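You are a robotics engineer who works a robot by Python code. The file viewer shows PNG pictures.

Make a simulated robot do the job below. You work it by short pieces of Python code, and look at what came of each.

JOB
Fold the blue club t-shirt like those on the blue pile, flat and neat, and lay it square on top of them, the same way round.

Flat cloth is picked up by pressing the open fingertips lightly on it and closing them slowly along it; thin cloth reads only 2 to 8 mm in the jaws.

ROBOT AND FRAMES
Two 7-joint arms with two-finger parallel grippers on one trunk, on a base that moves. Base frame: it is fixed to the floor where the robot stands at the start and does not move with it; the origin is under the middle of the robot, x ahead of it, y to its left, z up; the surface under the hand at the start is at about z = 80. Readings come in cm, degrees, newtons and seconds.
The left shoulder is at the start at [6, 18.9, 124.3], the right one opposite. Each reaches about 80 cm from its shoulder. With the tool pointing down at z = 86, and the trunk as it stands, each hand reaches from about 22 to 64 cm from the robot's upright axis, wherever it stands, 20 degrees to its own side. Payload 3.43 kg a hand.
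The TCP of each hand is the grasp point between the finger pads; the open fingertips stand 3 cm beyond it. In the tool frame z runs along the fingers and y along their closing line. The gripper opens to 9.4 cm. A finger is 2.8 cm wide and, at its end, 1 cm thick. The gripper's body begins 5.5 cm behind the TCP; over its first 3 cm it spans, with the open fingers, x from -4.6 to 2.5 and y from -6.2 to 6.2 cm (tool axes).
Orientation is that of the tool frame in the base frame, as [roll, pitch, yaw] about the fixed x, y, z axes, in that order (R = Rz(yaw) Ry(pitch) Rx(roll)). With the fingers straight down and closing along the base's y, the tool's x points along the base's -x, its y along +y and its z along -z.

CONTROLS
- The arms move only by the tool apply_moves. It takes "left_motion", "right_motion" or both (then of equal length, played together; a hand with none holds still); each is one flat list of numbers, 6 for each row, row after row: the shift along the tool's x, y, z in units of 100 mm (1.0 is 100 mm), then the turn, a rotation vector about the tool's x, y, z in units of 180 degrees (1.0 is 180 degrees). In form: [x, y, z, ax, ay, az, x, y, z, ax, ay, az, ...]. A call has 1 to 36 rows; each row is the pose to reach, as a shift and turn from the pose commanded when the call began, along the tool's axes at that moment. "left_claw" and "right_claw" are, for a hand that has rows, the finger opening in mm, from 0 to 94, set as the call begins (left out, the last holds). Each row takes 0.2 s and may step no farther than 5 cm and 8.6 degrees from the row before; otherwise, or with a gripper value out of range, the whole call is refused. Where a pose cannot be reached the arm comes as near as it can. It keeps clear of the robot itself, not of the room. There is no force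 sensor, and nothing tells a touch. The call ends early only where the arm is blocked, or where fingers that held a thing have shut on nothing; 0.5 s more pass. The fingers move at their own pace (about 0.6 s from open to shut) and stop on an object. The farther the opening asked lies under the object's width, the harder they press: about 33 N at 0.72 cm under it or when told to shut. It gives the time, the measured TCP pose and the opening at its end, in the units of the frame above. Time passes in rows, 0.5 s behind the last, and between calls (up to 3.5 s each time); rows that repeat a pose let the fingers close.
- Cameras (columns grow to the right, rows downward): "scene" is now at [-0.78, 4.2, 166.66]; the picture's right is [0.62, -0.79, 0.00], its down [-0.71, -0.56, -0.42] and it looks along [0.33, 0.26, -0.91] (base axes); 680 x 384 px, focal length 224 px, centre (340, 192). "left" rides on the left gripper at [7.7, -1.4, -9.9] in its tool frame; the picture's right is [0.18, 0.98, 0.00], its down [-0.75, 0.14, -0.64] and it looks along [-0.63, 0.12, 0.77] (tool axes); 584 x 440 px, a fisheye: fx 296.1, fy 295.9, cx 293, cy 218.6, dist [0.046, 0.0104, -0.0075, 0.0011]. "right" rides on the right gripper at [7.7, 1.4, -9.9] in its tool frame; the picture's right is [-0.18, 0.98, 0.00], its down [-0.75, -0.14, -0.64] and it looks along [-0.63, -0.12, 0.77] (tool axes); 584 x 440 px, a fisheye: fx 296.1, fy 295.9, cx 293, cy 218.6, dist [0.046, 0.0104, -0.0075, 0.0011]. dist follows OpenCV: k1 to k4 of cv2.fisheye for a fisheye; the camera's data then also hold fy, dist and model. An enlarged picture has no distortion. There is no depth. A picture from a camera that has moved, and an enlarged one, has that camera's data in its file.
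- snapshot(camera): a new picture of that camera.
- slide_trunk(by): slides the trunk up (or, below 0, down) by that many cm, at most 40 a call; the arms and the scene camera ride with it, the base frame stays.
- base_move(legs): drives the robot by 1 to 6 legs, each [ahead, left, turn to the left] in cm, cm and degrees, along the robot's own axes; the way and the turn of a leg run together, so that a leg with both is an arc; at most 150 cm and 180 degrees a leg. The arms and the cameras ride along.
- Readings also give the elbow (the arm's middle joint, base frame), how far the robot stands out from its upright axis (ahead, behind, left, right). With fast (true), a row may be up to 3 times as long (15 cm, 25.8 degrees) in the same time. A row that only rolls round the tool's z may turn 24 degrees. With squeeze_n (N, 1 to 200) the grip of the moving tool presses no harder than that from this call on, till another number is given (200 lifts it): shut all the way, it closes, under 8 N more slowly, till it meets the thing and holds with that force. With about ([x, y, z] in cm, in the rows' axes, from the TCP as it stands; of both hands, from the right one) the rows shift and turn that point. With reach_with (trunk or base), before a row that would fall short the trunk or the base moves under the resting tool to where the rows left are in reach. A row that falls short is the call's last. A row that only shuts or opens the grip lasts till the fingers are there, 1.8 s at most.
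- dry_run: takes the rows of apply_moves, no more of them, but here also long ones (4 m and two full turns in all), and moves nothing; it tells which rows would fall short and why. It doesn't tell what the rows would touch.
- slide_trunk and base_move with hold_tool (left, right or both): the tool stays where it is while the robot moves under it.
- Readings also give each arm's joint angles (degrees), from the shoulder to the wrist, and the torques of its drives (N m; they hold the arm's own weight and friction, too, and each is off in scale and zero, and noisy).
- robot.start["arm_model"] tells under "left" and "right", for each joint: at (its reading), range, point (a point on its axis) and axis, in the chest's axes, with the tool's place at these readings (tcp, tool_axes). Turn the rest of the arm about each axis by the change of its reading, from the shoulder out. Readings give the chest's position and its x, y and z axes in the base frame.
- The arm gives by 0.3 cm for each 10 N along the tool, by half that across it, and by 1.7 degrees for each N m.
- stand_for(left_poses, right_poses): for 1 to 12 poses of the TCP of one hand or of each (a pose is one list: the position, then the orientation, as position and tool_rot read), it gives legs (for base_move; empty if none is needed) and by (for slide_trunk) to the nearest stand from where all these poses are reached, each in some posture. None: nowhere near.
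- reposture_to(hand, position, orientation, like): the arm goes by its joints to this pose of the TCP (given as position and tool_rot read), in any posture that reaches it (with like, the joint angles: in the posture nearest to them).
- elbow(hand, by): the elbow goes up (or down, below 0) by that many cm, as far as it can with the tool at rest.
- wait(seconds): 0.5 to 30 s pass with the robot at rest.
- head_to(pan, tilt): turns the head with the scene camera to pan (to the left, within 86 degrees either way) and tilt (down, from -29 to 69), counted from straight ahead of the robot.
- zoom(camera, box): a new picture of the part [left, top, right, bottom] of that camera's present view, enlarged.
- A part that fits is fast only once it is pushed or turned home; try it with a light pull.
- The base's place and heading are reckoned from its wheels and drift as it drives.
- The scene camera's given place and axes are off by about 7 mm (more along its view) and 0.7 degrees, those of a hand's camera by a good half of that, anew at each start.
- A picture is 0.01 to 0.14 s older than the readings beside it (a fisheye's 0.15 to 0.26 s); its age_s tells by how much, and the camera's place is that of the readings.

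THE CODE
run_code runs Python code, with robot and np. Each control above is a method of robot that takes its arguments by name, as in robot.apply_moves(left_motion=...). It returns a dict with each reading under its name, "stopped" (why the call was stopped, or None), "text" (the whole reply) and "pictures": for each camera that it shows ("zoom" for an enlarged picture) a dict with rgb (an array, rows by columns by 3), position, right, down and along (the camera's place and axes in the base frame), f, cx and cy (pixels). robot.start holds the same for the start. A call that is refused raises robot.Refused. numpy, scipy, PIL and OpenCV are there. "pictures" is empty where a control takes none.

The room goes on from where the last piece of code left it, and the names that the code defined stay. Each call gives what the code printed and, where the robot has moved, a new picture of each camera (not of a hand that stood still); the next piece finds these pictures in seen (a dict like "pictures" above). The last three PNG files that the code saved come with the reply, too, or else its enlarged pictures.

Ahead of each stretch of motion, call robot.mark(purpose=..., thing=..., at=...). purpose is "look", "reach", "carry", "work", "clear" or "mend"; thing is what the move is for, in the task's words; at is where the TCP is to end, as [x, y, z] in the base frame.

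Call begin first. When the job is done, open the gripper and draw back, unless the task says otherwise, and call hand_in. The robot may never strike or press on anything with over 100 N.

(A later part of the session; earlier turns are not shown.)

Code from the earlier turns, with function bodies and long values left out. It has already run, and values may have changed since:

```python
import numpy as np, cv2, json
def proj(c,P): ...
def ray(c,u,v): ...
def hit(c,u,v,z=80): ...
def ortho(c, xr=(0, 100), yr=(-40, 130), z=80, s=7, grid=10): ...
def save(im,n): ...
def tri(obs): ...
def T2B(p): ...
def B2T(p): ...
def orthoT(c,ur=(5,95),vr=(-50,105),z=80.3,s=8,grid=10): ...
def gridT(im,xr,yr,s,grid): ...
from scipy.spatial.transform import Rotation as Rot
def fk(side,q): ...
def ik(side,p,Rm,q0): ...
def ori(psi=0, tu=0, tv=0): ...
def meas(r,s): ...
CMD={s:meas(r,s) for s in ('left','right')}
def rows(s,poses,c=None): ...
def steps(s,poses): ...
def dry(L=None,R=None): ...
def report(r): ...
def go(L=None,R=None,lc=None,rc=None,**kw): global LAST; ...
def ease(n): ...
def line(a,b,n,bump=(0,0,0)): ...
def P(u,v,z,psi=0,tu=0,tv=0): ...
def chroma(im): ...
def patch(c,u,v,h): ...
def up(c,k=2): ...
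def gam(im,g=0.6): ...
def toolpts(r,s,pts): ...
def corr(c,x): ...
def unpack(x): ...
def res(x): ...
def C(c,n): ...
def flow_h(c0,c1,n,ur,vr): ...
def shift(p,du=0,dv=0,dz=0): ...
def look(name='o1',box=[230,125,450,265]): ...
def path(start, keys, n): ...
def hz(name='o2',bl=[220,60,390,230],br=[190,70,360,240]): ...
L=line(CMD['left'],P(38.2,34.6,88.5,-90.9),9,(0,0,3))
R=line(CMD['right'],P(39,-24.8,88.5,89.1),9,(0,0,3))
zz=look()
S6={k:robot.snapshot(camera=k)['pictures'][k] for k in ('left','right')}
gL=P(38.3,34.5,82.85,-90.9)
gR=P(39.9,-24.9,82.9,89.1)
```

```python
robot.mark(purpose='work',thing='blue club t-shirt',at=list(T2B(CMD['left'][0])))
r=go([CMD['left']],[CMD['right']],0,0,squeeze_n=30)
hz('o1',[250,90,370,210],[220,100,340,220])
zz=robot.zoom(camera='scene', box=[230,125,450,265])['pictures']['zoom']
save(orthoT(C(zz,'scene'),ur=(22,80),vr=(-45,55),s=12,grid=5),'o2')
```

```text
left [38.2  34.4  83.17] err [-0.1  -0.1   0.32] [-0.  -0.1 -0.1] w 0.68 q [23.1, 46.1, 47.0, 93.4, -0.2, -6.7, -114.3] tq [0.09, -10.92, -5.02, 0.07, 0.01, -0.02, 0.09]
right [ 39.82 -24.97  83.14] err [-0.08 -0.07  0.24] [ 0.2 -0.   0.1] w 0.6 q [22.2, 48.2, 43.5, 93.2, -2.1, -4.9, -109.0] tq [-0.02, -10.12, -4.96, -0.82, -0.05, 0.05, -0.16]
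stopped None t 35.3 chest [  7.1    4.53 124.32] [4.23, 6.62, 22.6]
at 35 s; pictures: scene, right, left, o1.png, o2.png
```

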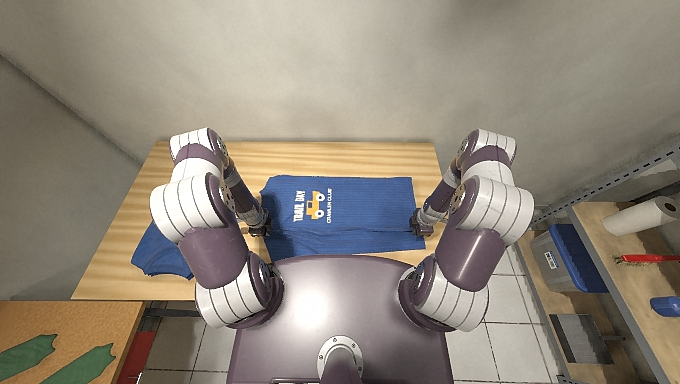

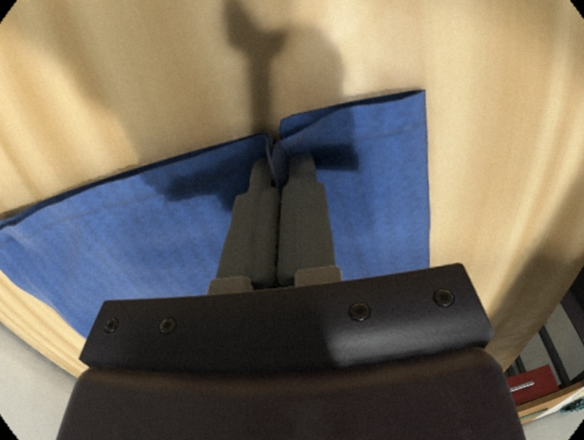

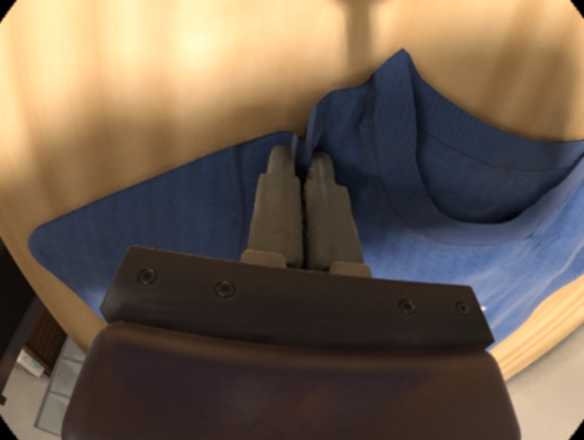

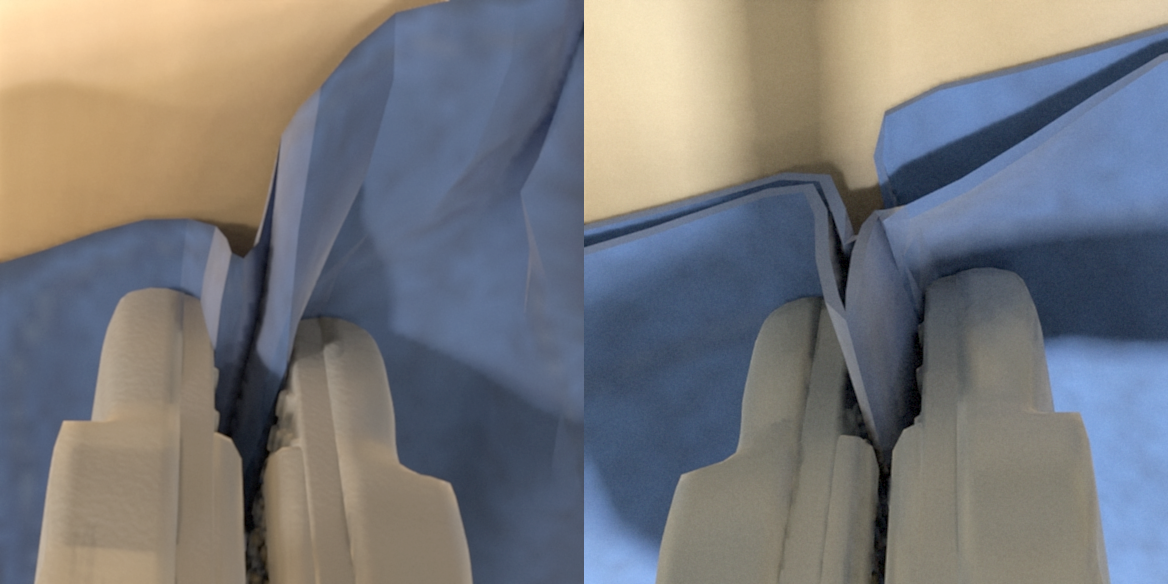

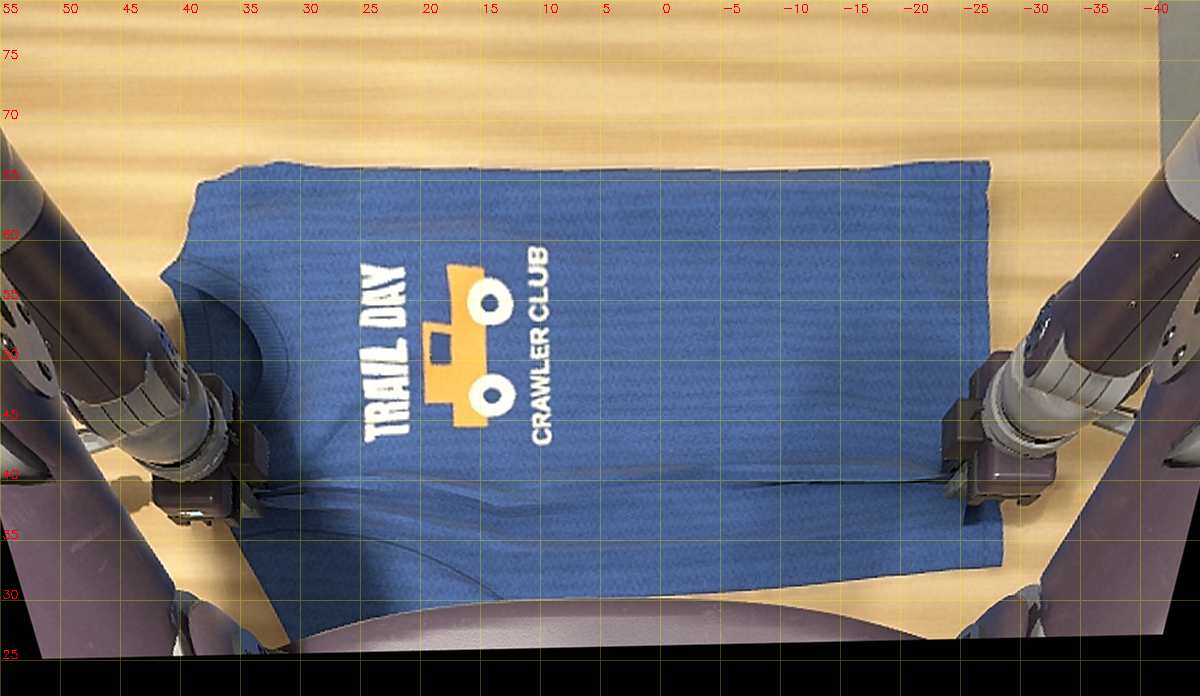

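```python
robot.mark(purpose='work',thing='blue club t-shirt',at=list(T2B([62.3,35,107.3])))
tL=P(62.3,34.95,107.3,-90.9);tR=P(63.3,-25.3,107.3,89.1)
L=line(CMD['left'],tL,16,(-0.8,0,0.8));R=line(CMD['right'],tR,16,(-0.8,0,0.8))
r=go(L,R)
zz=look(box=[230,100,450,265])
hz('o2',[200,0,420,270],[200,20,420,290]);
```

```text
left [ 62.22  34.89 107.44] err [-0.08 -0.06  0.14] [-0.1  0.2  0.1] w 0.68 q [12.8, 44.5, 13.4, 67.9, 0.1, 54.2, -104.0] tq [-0.13, -16.69, -10.54, -4.48, -0.11, -0.11, 0.14]
right [ 63.29 -25.36 107.35] err [-0.01 -0.06  0.05] [0.  0.2 0. ] w 0.55 q [12.8, 47.4, 10.3, 67.2, 0.0, 55.2, -101.6] tq [0.39, -16.7, -10.24, -5.44, -0.21, -0.08, -0.14]
stopped None t 39.0 chest [  7.34   4.54 124.28] [4.23, 6.62, 22.6]
at 40 s; pictures: scene, right, left, o1.png, o2.png
```

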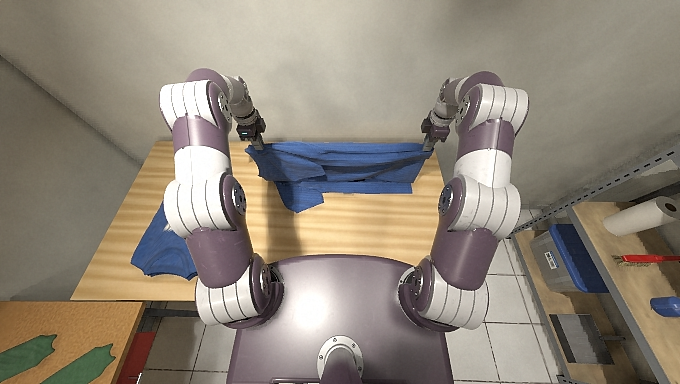

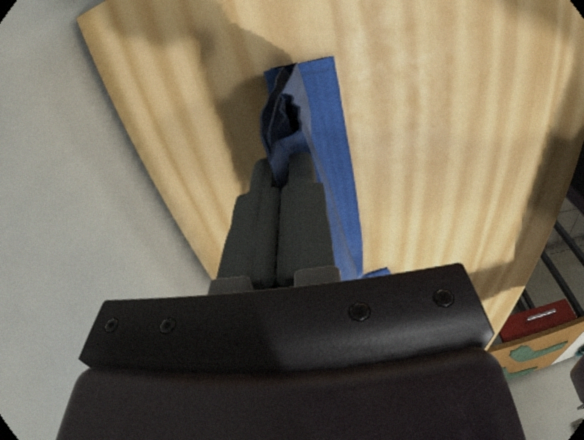

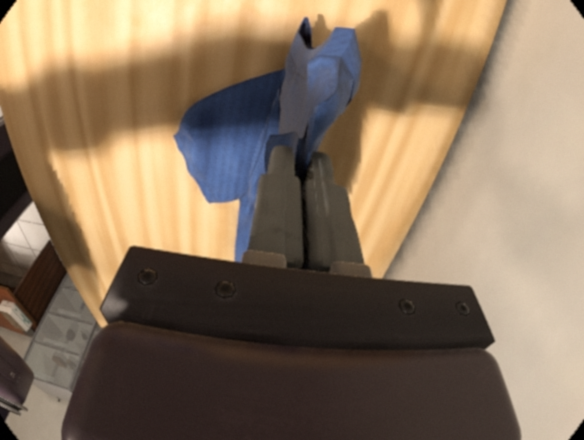

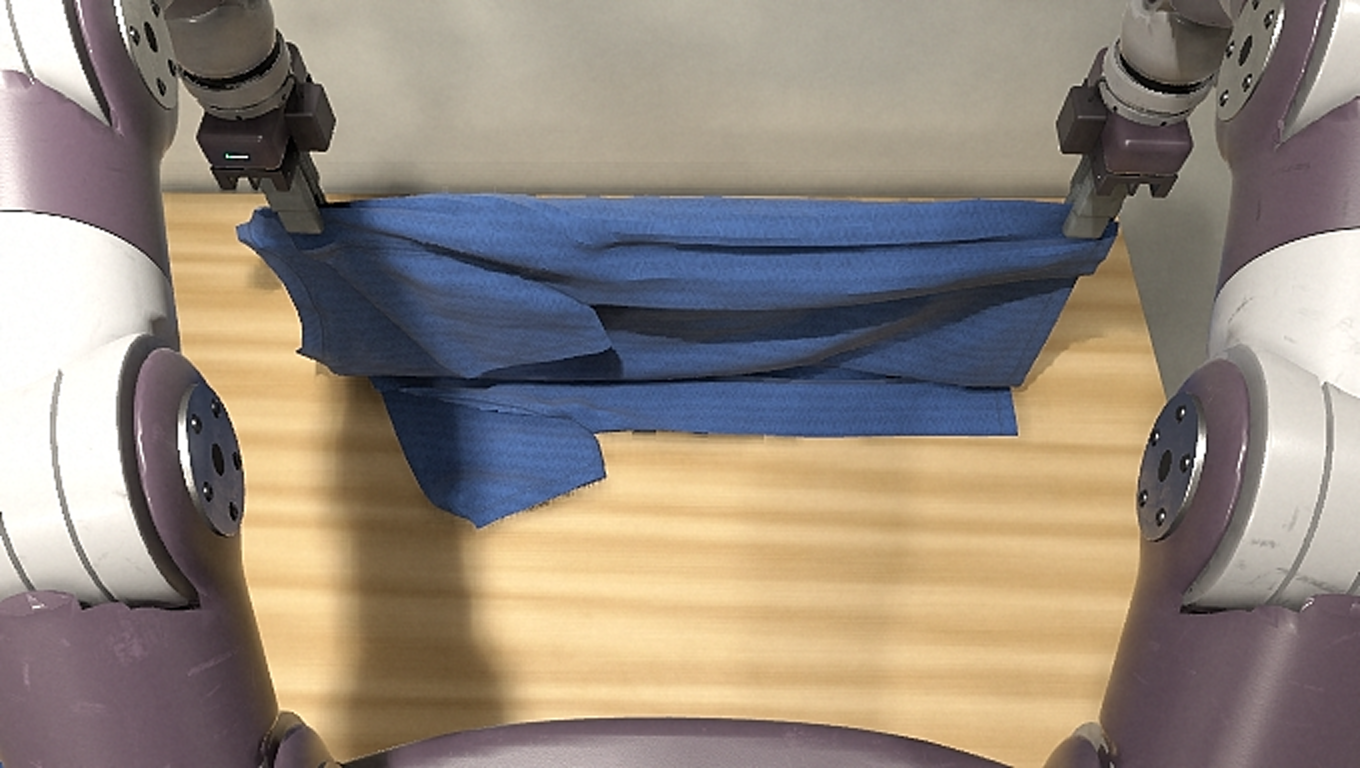

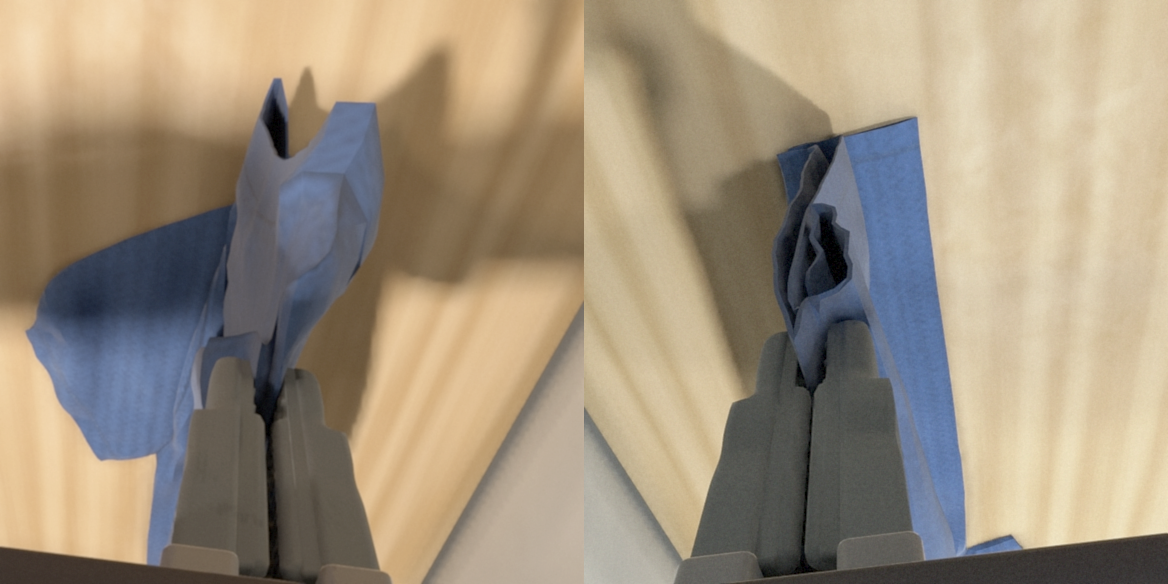

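```python
S7=dict(seen);z7=zz
save(orthoT(C(z7,'scene'),ur=(35,80),vr=(-40,50),s=13,grid=5),'o1')
c=C(z7,'scene')
for n,p in dict(tip=(465,378),slv2=(610,349),hemflap=(1095,274),mid=(780,308),colF=(299,353)).items():
    d=B2T(ray(c,p[0]/2,p[1]/2));o=B2T(c['position'])
    print(n,[(o+d*(u-o[0])/d[0]).round(1) for u in (59,61,63)])
a=robot.zoom(camera='scene', box=[255,140,345,220])['pictures']['zoom'];save(gam(up(a),.8),'o2')
```

```text
tip [array([59. , 25.2, 86.6]), array([61. , 26. , 83.4]), array([63. , 26.8, 80.2])]
slv2 [array([59. , 11.6, 91.8]), array([61. , 11.9, 88.8]), array([63. , 12.2, 85.9])]
hemflap [array([ 59. , -26.3, 103.4]), array([ 61. , -27.5, 100.9]), array([ 63. , -28.8,  98.4])]
mid [array([59. , -2.6, 98.3]), array([61. , -2.9, 95.5]), array([63. , -3.1, 92.8])]
colF [array([59. , 39.2, 90.2]), array([61. , 40.6, 87.2]), array([63. , 42. , 84.1])]
at 40 s; pictures: o1.png, o2.png
```

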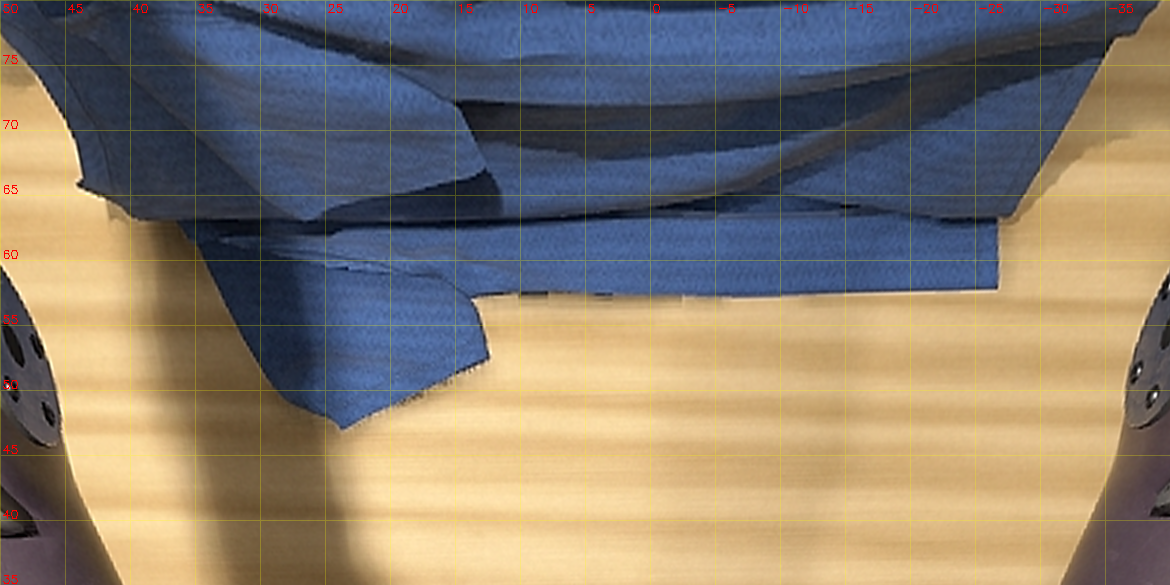

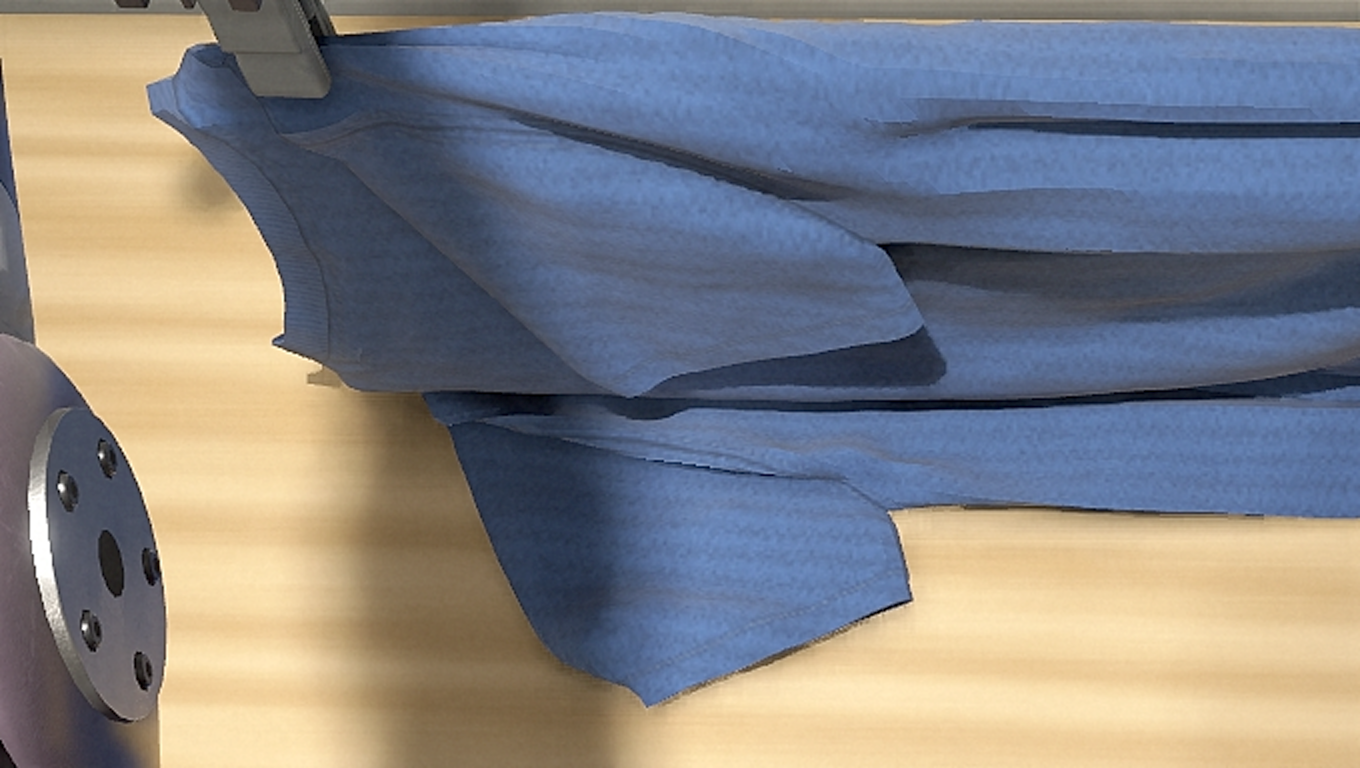

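```python
robot.mark(purpose='work',thing='blue club t-shirt',at=list(T2B([41.3,35,84.1])))
kk=[(61.0,104.4,1.1),(52,94.3,1.3),(44.3,86.5,1.5),(41.3,84.1,1.5)]
L=path(CMD['left'],[P(u,35.0,z,-90.9) for u,z,d in kk],19);R=path(CMD['right'],[P(u+d,-25.45,z,89.1) for u,z,d in kk],19)
r=go(L,R);zz=look()
save(orthoT(C(zz,'scene'),ur=(22,80),vr=(-45,55),z=81,s=12,grid=5),'o2')
```

```text
left [41.11 34.85 84.19] err [-0.19 -0.15  0.09] [-0.1  0.2 -0. ] w 0.68 q [21.8, 45.7, 44.6, 90.4, -2.6, -0.7, -110.5] tq [-0.27, -13.44, -6.39, -0.85, 0.05, 0.05, 0.06]
right [ 42.71 -25.49  84.18] err [-0.09 -0.04  0.08] [0.1 0.2 0.1] w 0.55 q [21.1, 47.8, 41.4, 90.0, 3.3, 1.0, -113.2] tq [-0.15, -12.53, -6.06, -1.69, 0.01, 0.01, -0.14]
stopped None t 45.0 chest [  7.19   4.52 124.31] [4.23, 6.62, 22.6]
at 45 s; pictures: scene, right, left, o1.png, o2.png
```

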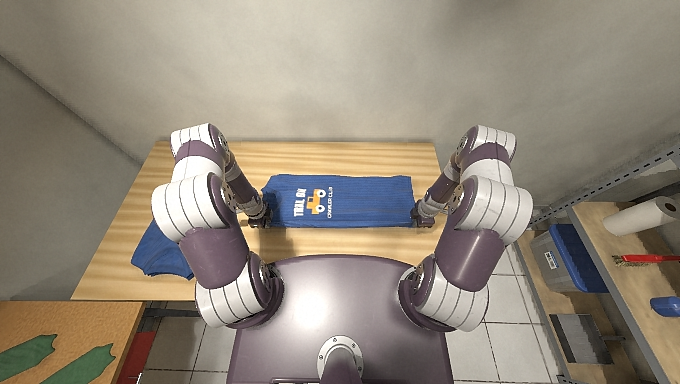

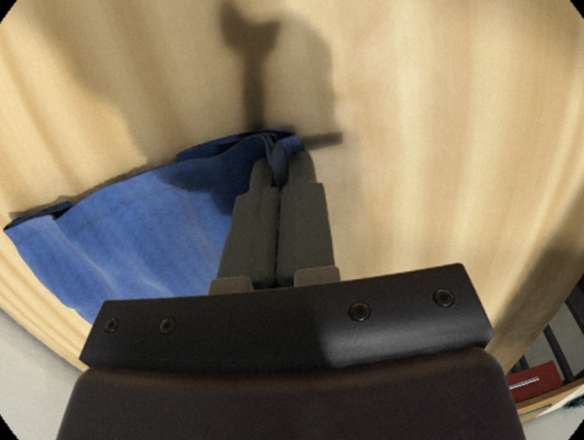

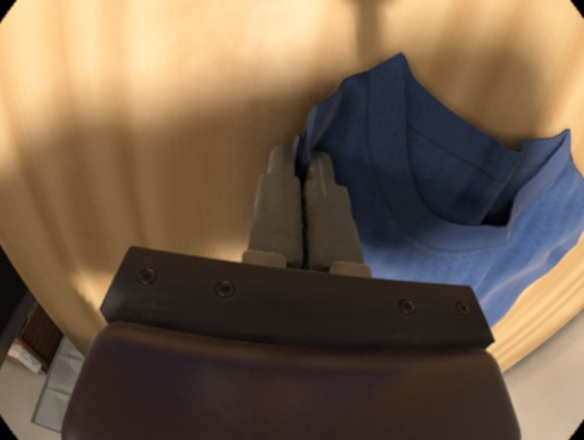

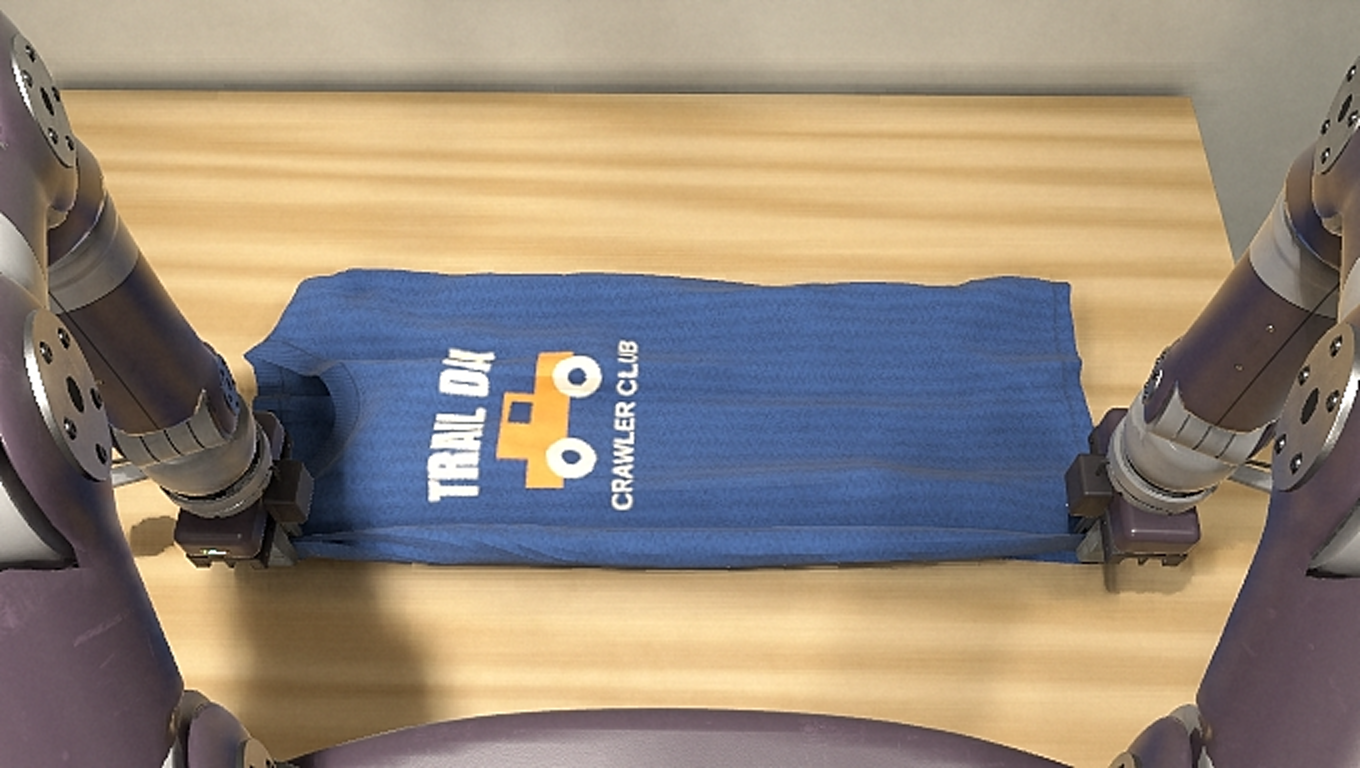

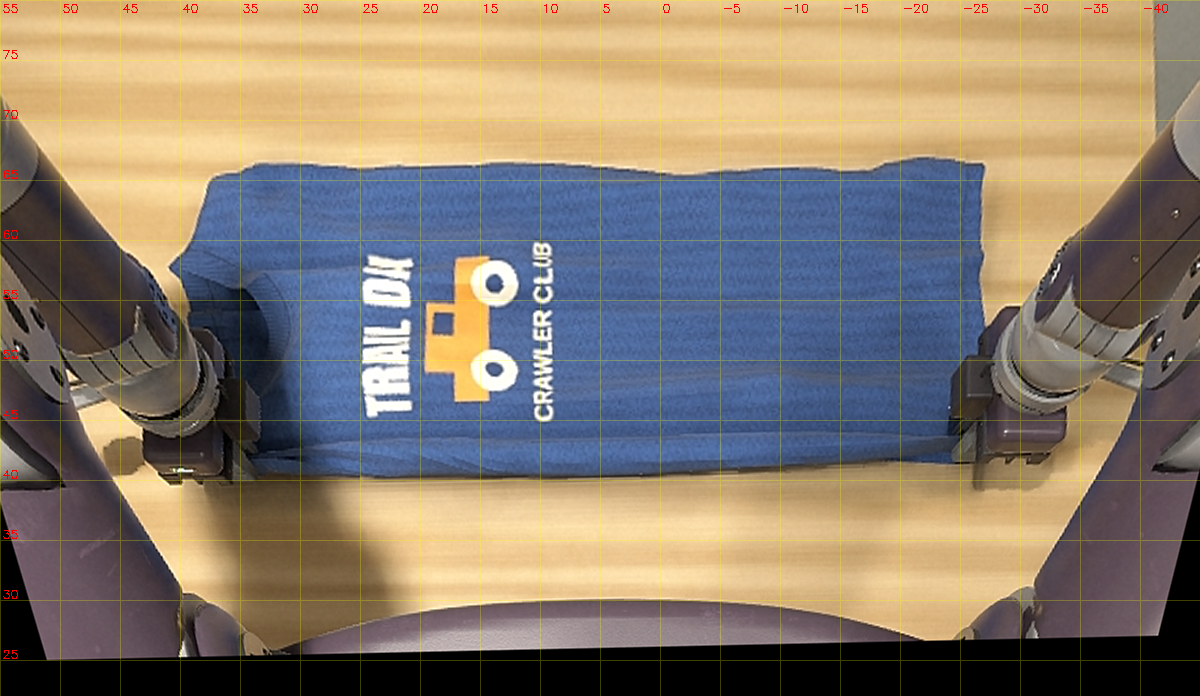

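```python
robot.mark(purpose='work',thing='blue club t-shirt',at=list(T2B([39.8,35,84.1])))
r=go(line(CMD['left'],shift(CMD['left'],-1.5,0,.1),3),line(CMD['right'],shift(CMD['right'],-1.4,0,.1),3));zz=look()
save(orthoT(C(zz,'scene'),ur=(22,80),vr=(-45,55),z=81,s=12,grid=5),'o2')
```

```text
left [39.72 34.88 84.31] err [-0.08 -0.12  0.11] [ 0.   0.1 -0.1] w 0.68 q [22.9, 38.6, 55.0, 86.3, -2.5, 0.2, -111.7] tq [0.3, -12.37, -6.61, -0.41, -0.02, -0.03, 0.1]
right [ 41.33 -25.52  84.21] err [-0.07 -0.07  0.01] [0.1 0.2 0.1] w 0.55 q [22.1, 48.9, 37.4, 96.3, -1.7, -2.5, -109.2] tq [0.07, -12.43, -5.91, -1.21, 0.02, -0.02, -0.16]
stopped None t 46.6 chest [  7.21   4.53 123.95] [4.23, 6.62, 22.6]
at 47 s; pictures: scene, right, left, o1.png, o2.png
```

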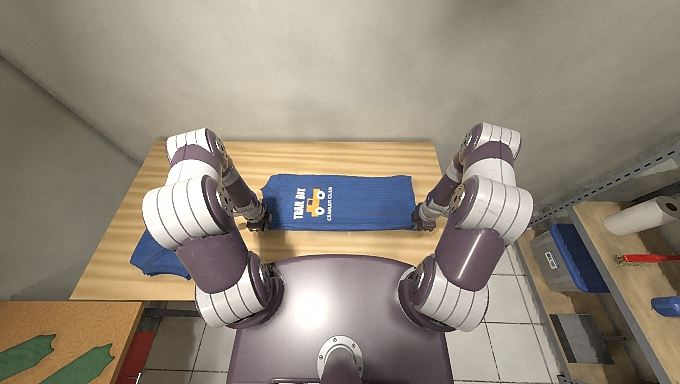

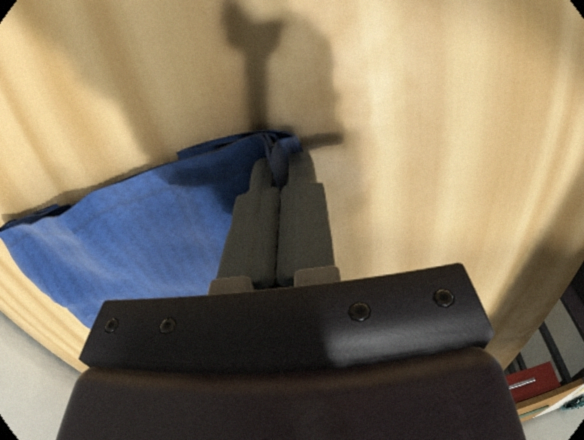

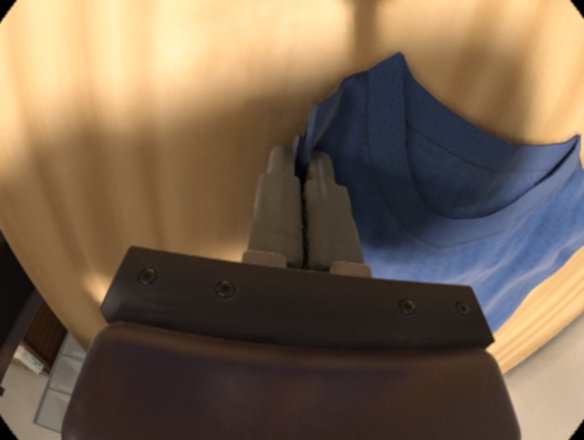

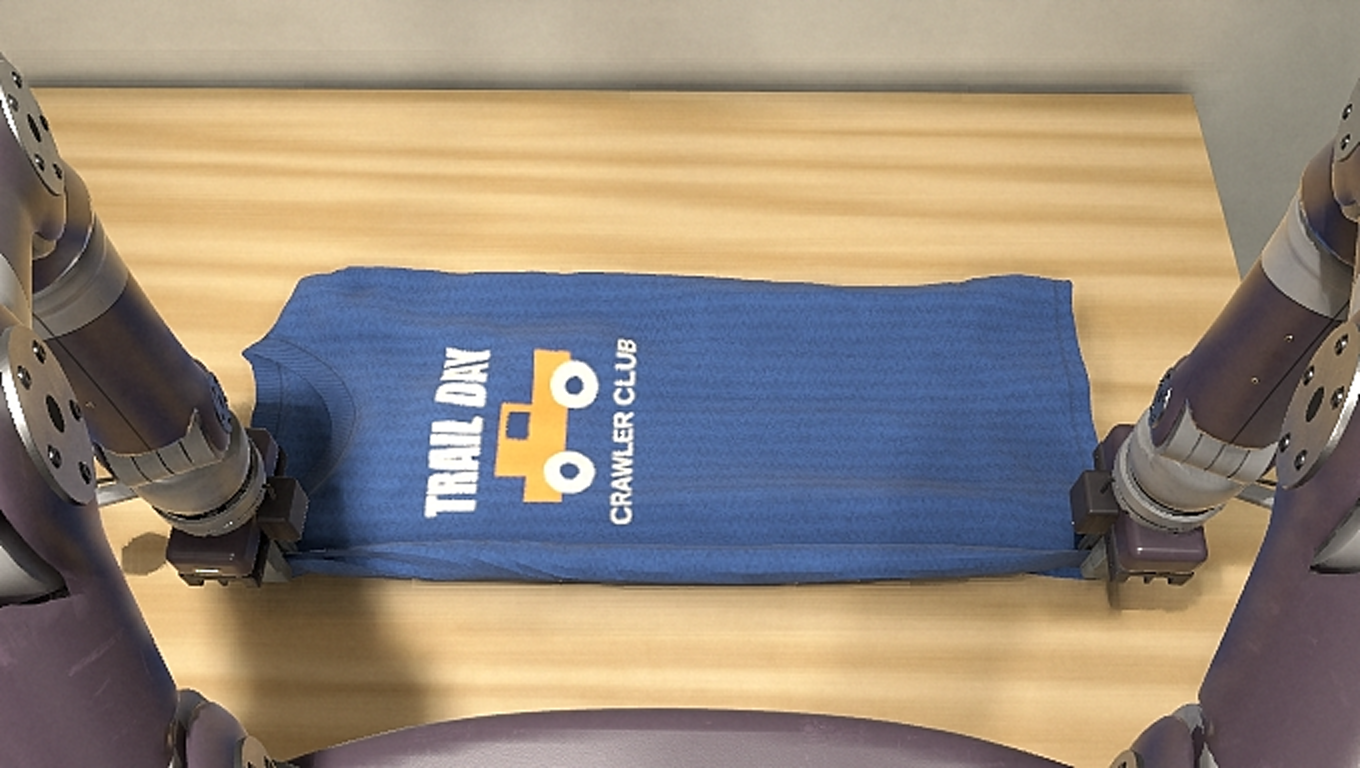

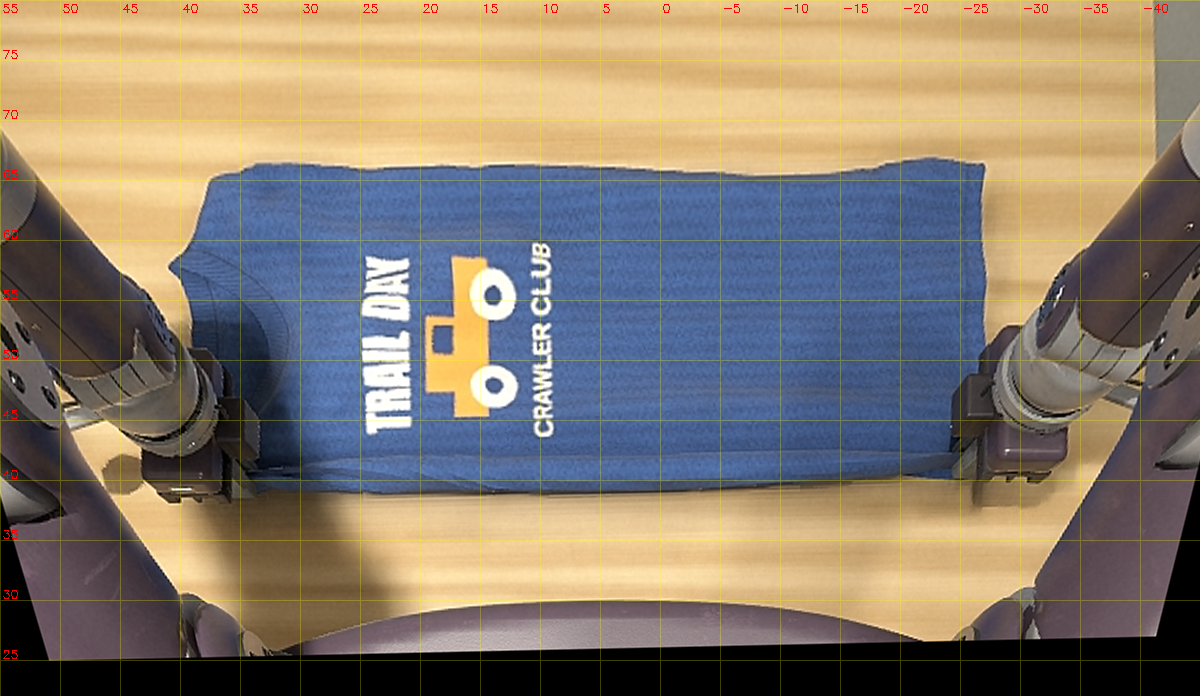

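```python
robot.mark(purpose='clear',thing='blue club t-shirt',at=list(T2B([38,35,89])))
a,b=CMD['left'],CMD['right']
r=go([shift(a,-.8,-.15,.25),shift(a,-1.4,-.15,.7),shift(a,-1.8,-.1,2.2),shift(a,-1.8,0,5)],[shift(b,-.8,.2,.25),shift(b,-1.4,.2,.7),shift(b,-1.8,.2,2.2),shift(b,-1.8,.2,5)],40,40)
zz=look()
save(orthoT(C(zz,'scene'),ur=(22,80),vr=(-45,55),z=81,s=12,grid=5),'o2')
```

```text
left [37.91 34.94 89.26] err [-0.09 -0.06  0.06] [ 0.   0.2 -0.1] w 3.98 q [24.4, 20.2, 66.0, 88.6, -0.6, 5.3, -115.1] tq [-0.35, -10.18, -7.57, -1.18, -0.02, 0.11, 0.07]
right [ 39.62 -25.33  89.2 ] err [ 0.02 -0.08  0.  ] [0.  0.1 0. ] w 4.06 q [22.9, 38.3, 37.6, 106.0, -0.9, -2.0, -110.8] tq [-0.18, -10.67, -6.5, -1.31, -0.16, 0.16, -0.09]
stopped None t 48.0 chest [  7.17   4.52 123.94] [4.23, 6.62, 22.6]
at 48 s; pictures: scene, right, left, o1.png, o2.png
```

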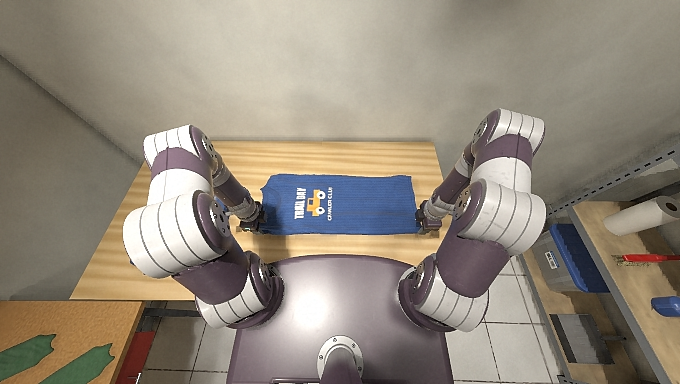

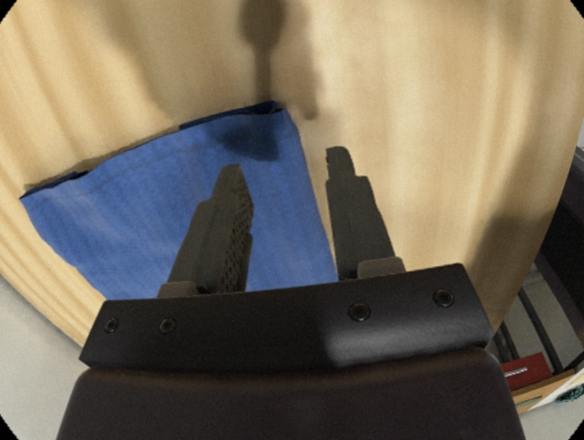

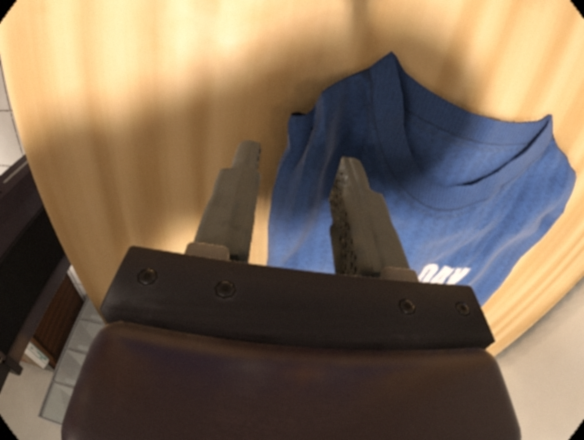

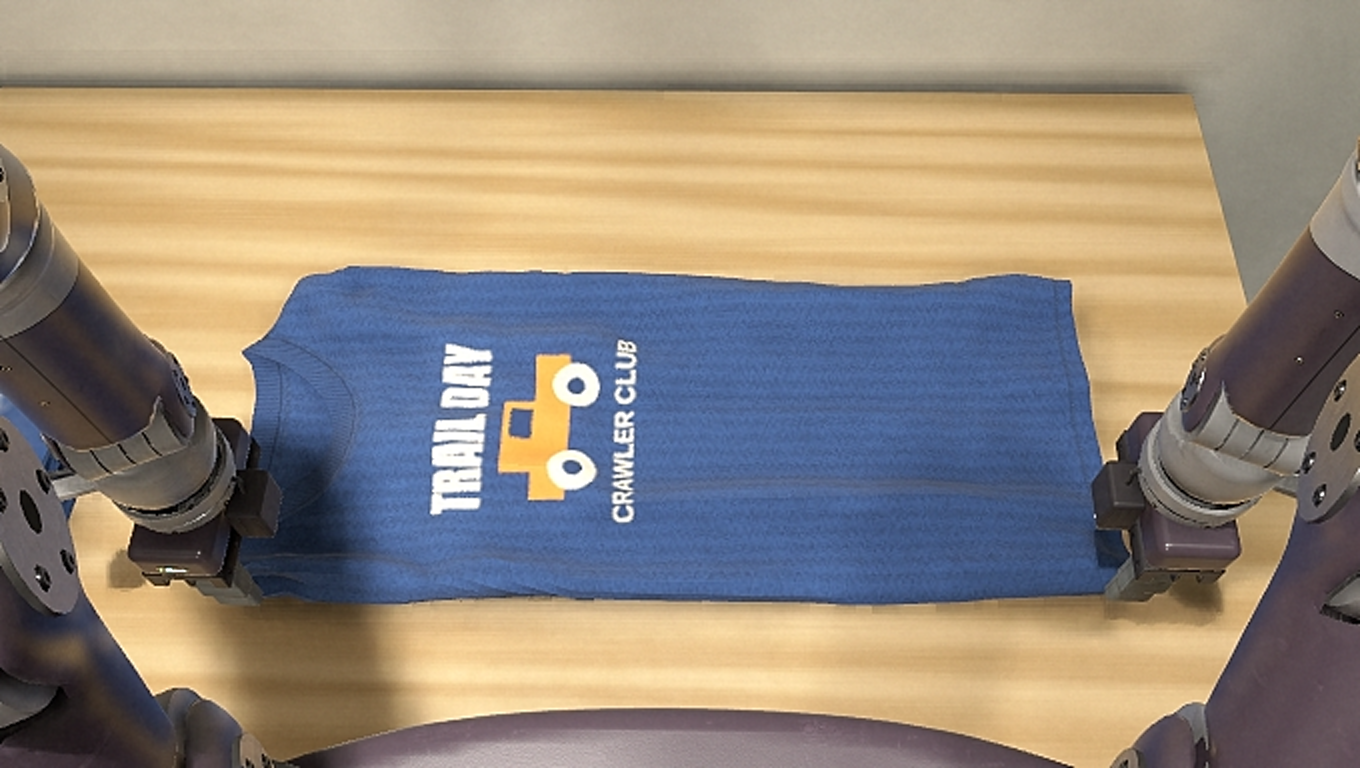

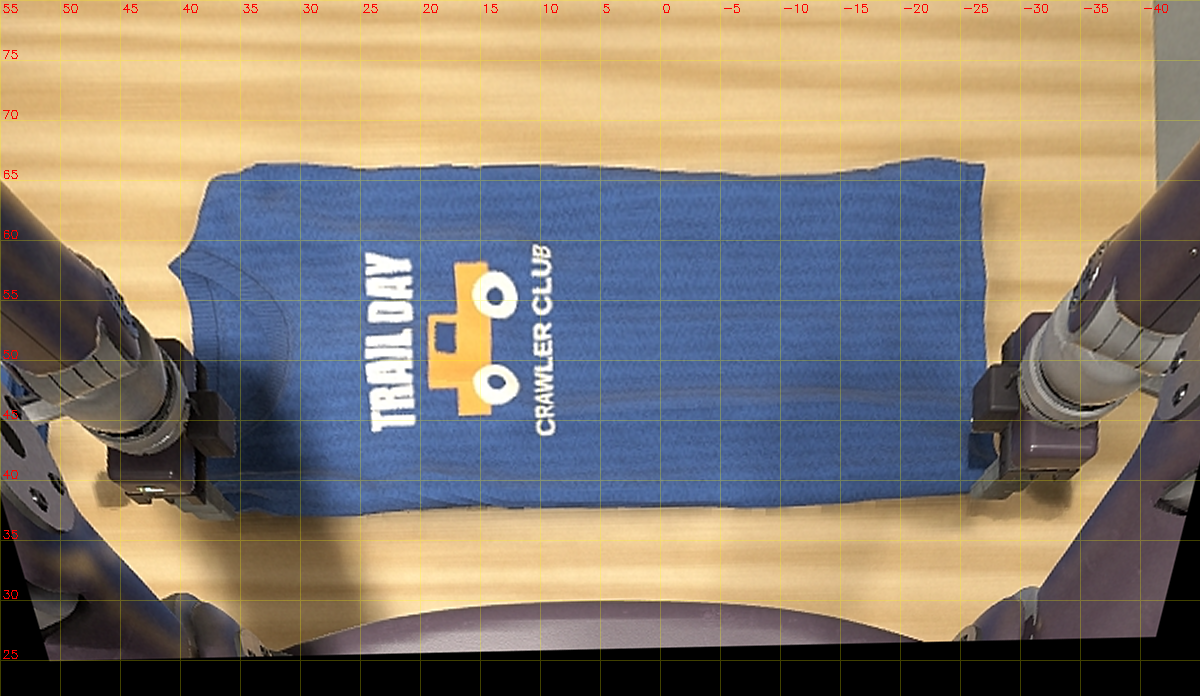

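```python
def ikT(s,pose,u0,v0,hd,zc,q0):
    Rz=Rot.from_euler('z',hd,degrees=True).as_matrix()
    p=Rz.T@(pose[0]-np.array([u0,v0,zc]))-[0.5,0,0]
    q,e=ik(s,p,Rz.T@pose[1],np.array(q0,float));return q,e,fk(s,q)[2]
def segd(A,B):
    a=np.concatenate([np.linspace(A[i],A[i+1],8) for i in range(len(A)-1)]);b=np.concatenate([np.linspace(B[i],B[i+1],8) for i in range(len(B)-1)])
    return np.linalg.norm(a[:,None]-b[None],axis=2).min()
def pair(cu,cv,z,ang,half=9.9,tu=0,hl=-180):
    d=half*np.array([np.cos(np.radians(ang)),np.sin(np.radians(ang))])
    return P(cu+d[0],cv+d[1],z,hl+ang,tu),P(cu-d[0],cv-d[1],z,ang,tu)
def chk(tag,pp,u0,v0,hd,zc):
    ql,el,pl_=ikT('left',pp[0],u0,v0,hd,zc,[0,40,20,80,0,30,-120]);qr,er,pr_=ikT('right',pp[1],u0,v0,hd,zc,[-20,40,20,80,0,30,-30])
    print(tag,'L',ql.round(0),round(el,1),'R',qr.round(0),round(er,1),'gap',round(segd(pl_[1:],pr_[1:]),1),'wr',pl_[5].round(0),pr_[5].round(0))
chk('pinch',pair(51.9,5.2,83.2,0),6.4,4.5,.3,124)
chk('lift',pair(51.9,7,101,0),6.4,4.5,.3,124)
chk('top',pair(51.9,7,118.5,0),6.4,4.5,.3,141.5)
chk('rot45',pair(46,12,122,45),6.4,4.5,.3,141.5)
chk('rot90',pair(40,20,122,88),6.4,4.5,.3,141.5)
for u0,v0,hd,zc in [(-2,47,0,132),(-5,47,5,132),(-6,46,10,130),(-8,46,15,130),(-4,46,10,136)]:
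    print('--',u0,v0,hd,zc)
    chk('near',pair(19,66.6,121,87.3),u0,v0,hd,zc);chk('mid ',pair(35,66,104,87.3),u0,v0,hd,zc);chk('far ',pair(52.5,65.2,88.5,87.3),u0,v0,hd,zc)
```

```text
pinch L [ -21.   85.    8.   45.    0.   42. -160.] 0.0 R [-34.  53.  36.  84.  -0.   7.  34.] 0.0 gap 8.4 wr [ 55.   0. -20.] [ 35.   1. -20.]
lift L [ -19.   55.   12.   64.    0.   50. -162.] 0.0 R [-36.  26.  28. 101.  -0.  24.  37.] 0.0 gap 10.8 wr [55.  2. -2.] [35.  2. -2.]
top L [ -19.   55.   12.   64.    0.   50. -162.] 0.0 R [-36.  26.  28. 101.  -0.  24.  37.] 0.0 gap 10.8 wr [55.  2. -2.] [35.  2. -2.]
rot45 L [  -6.   29.   23.   94.    0.   35. -129.] 0.0 R [-36.  17.  28. 111.  -0.  25.  -8.] 0.0 gap 18.5 wr [46. 14.  1.] [32.  0.  1.]
rot90 L [  13.   11.   30.  120.    0.   19. -106.] 0.0 R [-42.  22.  25. 103.  -0.  29. -45.] 0.0 gap 19.7 wr [34. 25.  1.] [33.  5.  1.]
-- -2 47 0 132
near L [  36.  -13.   20.  142.    0.   31. -128.] 0.0 R [-64.   7.  21. 113.   0.  39. -24.] 0.0 gap 17.0 wr [21. 29. 10.] [20. 10. 10.]
mid  L [  18.   29.   34.  104.    0.   13. -111.] 0.0 R [-43.  41.  26.  87.  -0.  26. -44.] 0.0 gap 19.8 wr [37. 29. -7.] [36.  9. -7.]
far  L [  11.   83.   12.   50.    0.   35. -104.] 0.0 R [-30. 109. -12.  28.  -0.  55. -57.] 0.3 gap 19.8 wr [ 54.  28. -23.] [ 53.   8. -23.]
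-- -5 47 5 132
near L [  23.   -8.   21.  134.    0.   32. -120.] 0.0 R [-56.   7.  20. 113.   0.  39. -26.] 0.0 gap 19.1 wr [26. 27. 10.] [24.  8. 10.]
mid  L [  10.   34.   30.   96.    0.   19. -108.] 0.0 R [-36.  41.  25.  86.  -0.  27. -46.] 0.0 gap 19.7 wr [42. 25. -7.] [40.  6. -7.]
far  L [   4.  101.   -2.   31.    0.   51. -102.] 0.0 R [-24. 109. -12.  27.  -0.  55. -59.] 1.0 gap 20.0 wr [ 60.  23. -23.] [ 56.   3. -23.]
-- -6 46 10 130
near L [  16.   -6.   19.  128.    0.   39. -119.] 0.0 R [-52.   5.  19. 113.  -0.  43. -25.] 0.0 gap 18.9 wr [30. 26. 12.] [26.  6. 12.]
mid  L [   5.   36.   27.   92.    0.   26. -108.] 0.0 R [-32.  38.  25.  88.  -0.  29. -45.] 0.0 gap 19.6 wr [46. 22. -5.] [41.  3. -5.]
far  L [  -0.  106.  -12.   30.    0.   55. -102.] 1.2 R [-19. 105. -12.  32.  -0.  55. -58.] 0.2 gap 19.5 wr [ 61.  18. -21.] [ 58.  -1. -21.]
-- -8 46 15 130
near L [   7.   -1.   19.  121.    0.   40. -115.] 0.0 R [-46.   4.  19. 114.  -0.  43. -27.] 0.0 gap 19.0 wr [34. 22. 12.] [28.  3. 12.]
mid  L [  -1.   41.   23.   84.    0.   31. -106.] 0.0 R [-26.  38.  25.  89.  -0.  28. -47.] 0.0 gap 19.6 wr [49. 18. -5.] [43. -1. -5.]
far  L [  -6.  107.  -12.   26.    0.   55. -102.] 3.9 R [-13. 105. -12.  32.  -0.  55. -59.] 0.2 gap 19.5 wr [ 61.  13. -20.] [ 60.  -7. -21.]
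-- -4 46 10 136
near L [  18.   -1.   26.  132.    0.   23. -121.] 0.0 R [-55.  10.  24. 115.  -0.  31. -22.] 0.0 gap 19.4 wr [28. 26.  6.] [24.  7.  6.]
mid  L [   6.   42.   31.   91.    0.   17. -109.] 0.0 R [-34.  45.  29.  86.  -0.  21. -43.] 0.0 gap 19.7 wr [ 44.  23. -11.] [ 39.   3. -11.]
far  L [   0.  117.  -12.   20.    0.   55. -103.] 1.4 R [-20. 117. -12.  20.  -0.  55. -57.] 0.6 gap 19.7 wr [ 59.  19. -26.] [ 56.  -1. -27.]
at 48 s; pictures: none, as the robot has not moved
```

```python
hL,hR=pair(51.9,5.2,88.5,0.7);gL,gR=pair(51.9,5.2,83.3,0.7)
L=line(CMD['left'],hL,14,(0,0,3))+line(hL,gL,4);R=line(CMD['right'],hR,14,(0,0,3))+line(hR,gR,4)
t=dry(L,R);print({k:v for k,v in t.items() if k not in('pictures','text')})
for u0,v0,hd,zc in [(6.4,4.5,.3,124),(6.4,4.5,.3,116),(6.4,4.5,-20,124),(8,14,0,124),(10,16,-10,124),(8,18,-20,124),(10,22,-25,124),(12,25,-30,124)]:
    chk(str((u0,v0,hd,zc)),pair(51.9,5.2,83.2,0),u0,v0,hd,zc)
```

```text
L 18 (np.float64(3.39), np.float64(7.86))
R 18 (np.float64(2.71), np.float64(7.86))
every row is in reach
{'stopped': None, 'every row is in reach': ''}
(6.4, 4.5, 0.3, 124) L [ -21.   85.    8.   45.    0.   42. -160.] 0.0 R [-34.  53.  36.  84.  -0.   7.  34.] 0.0 gap 8.4 wr [ 55.   0. -20.] [ 35.   1. -20.]
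(6.4, 4.5, 0.3, 116) L [ -20.   69.   11.   55.    0.   44. -160.] 0.0 R [-34.  39.  34.  95.  -0.  12.  34.] 0.0 gap 9.5 wr [ 55.   0. -12.] [ 35.   1. -12.]
(6.4, 4.5, -20, 124) L [   1.   68.   21.   65.    0.   26. -161.] 0.0 R [-50.  62.  27.  73.  -0.  18.  30.] 0.0 gap 12.7 wr [ 51.  20. -20.] [ 33.  13. -20.]
(8, 14, 0, 124) L [ -30.   96.   -1.   33.    0.   52. -150.] 0.0 R [-20.  42.  54.  84.  25.  -0.  -5.] 0.0 gap 10.0 wr [ 53.  -9. -20.] [ 34.  -9. -20.]
(10, 16, -10, 124) L [ -24.   80.   11.   51.    0.   38. -146.] 0.0 R [-27.  46.  48.  87.  24.  -0.  -6.] 0.0 gap 10.9 wr [ 52.  -2. -20.] [ 33.  -5. -20.]
(8, 18, -20, 124) L [ -14.   78.   13.   53.    0.   36. -146.] 0.0 R [-32.  54.  36.  84.  -0.   7.  12.] 0.0 gap 12.7 wr [ 54.   6. -20.] [ 36.  -0. -20.]
(10, 22, -25, 124) L [ -14.   76.   15.   56.    0.   34. -141.] 0.0 R [-30.  53.  37.  85.  -0.   5.   6.] 0.0 gap 13.7 wr [ 54.   7. -20.] [ 36.  -2. -20.]
(12, 25, -30, 124) L [ -13.   73.   17.   59.    0.   31. -137.] 0.0 R [-30.  52.  38.  86.  -0.   5.   0.] 0.0 gap 14.6 wr [ 53.   8. -20.] [ 35.  -2. -20.]
at 48 s; pictures: scene
```

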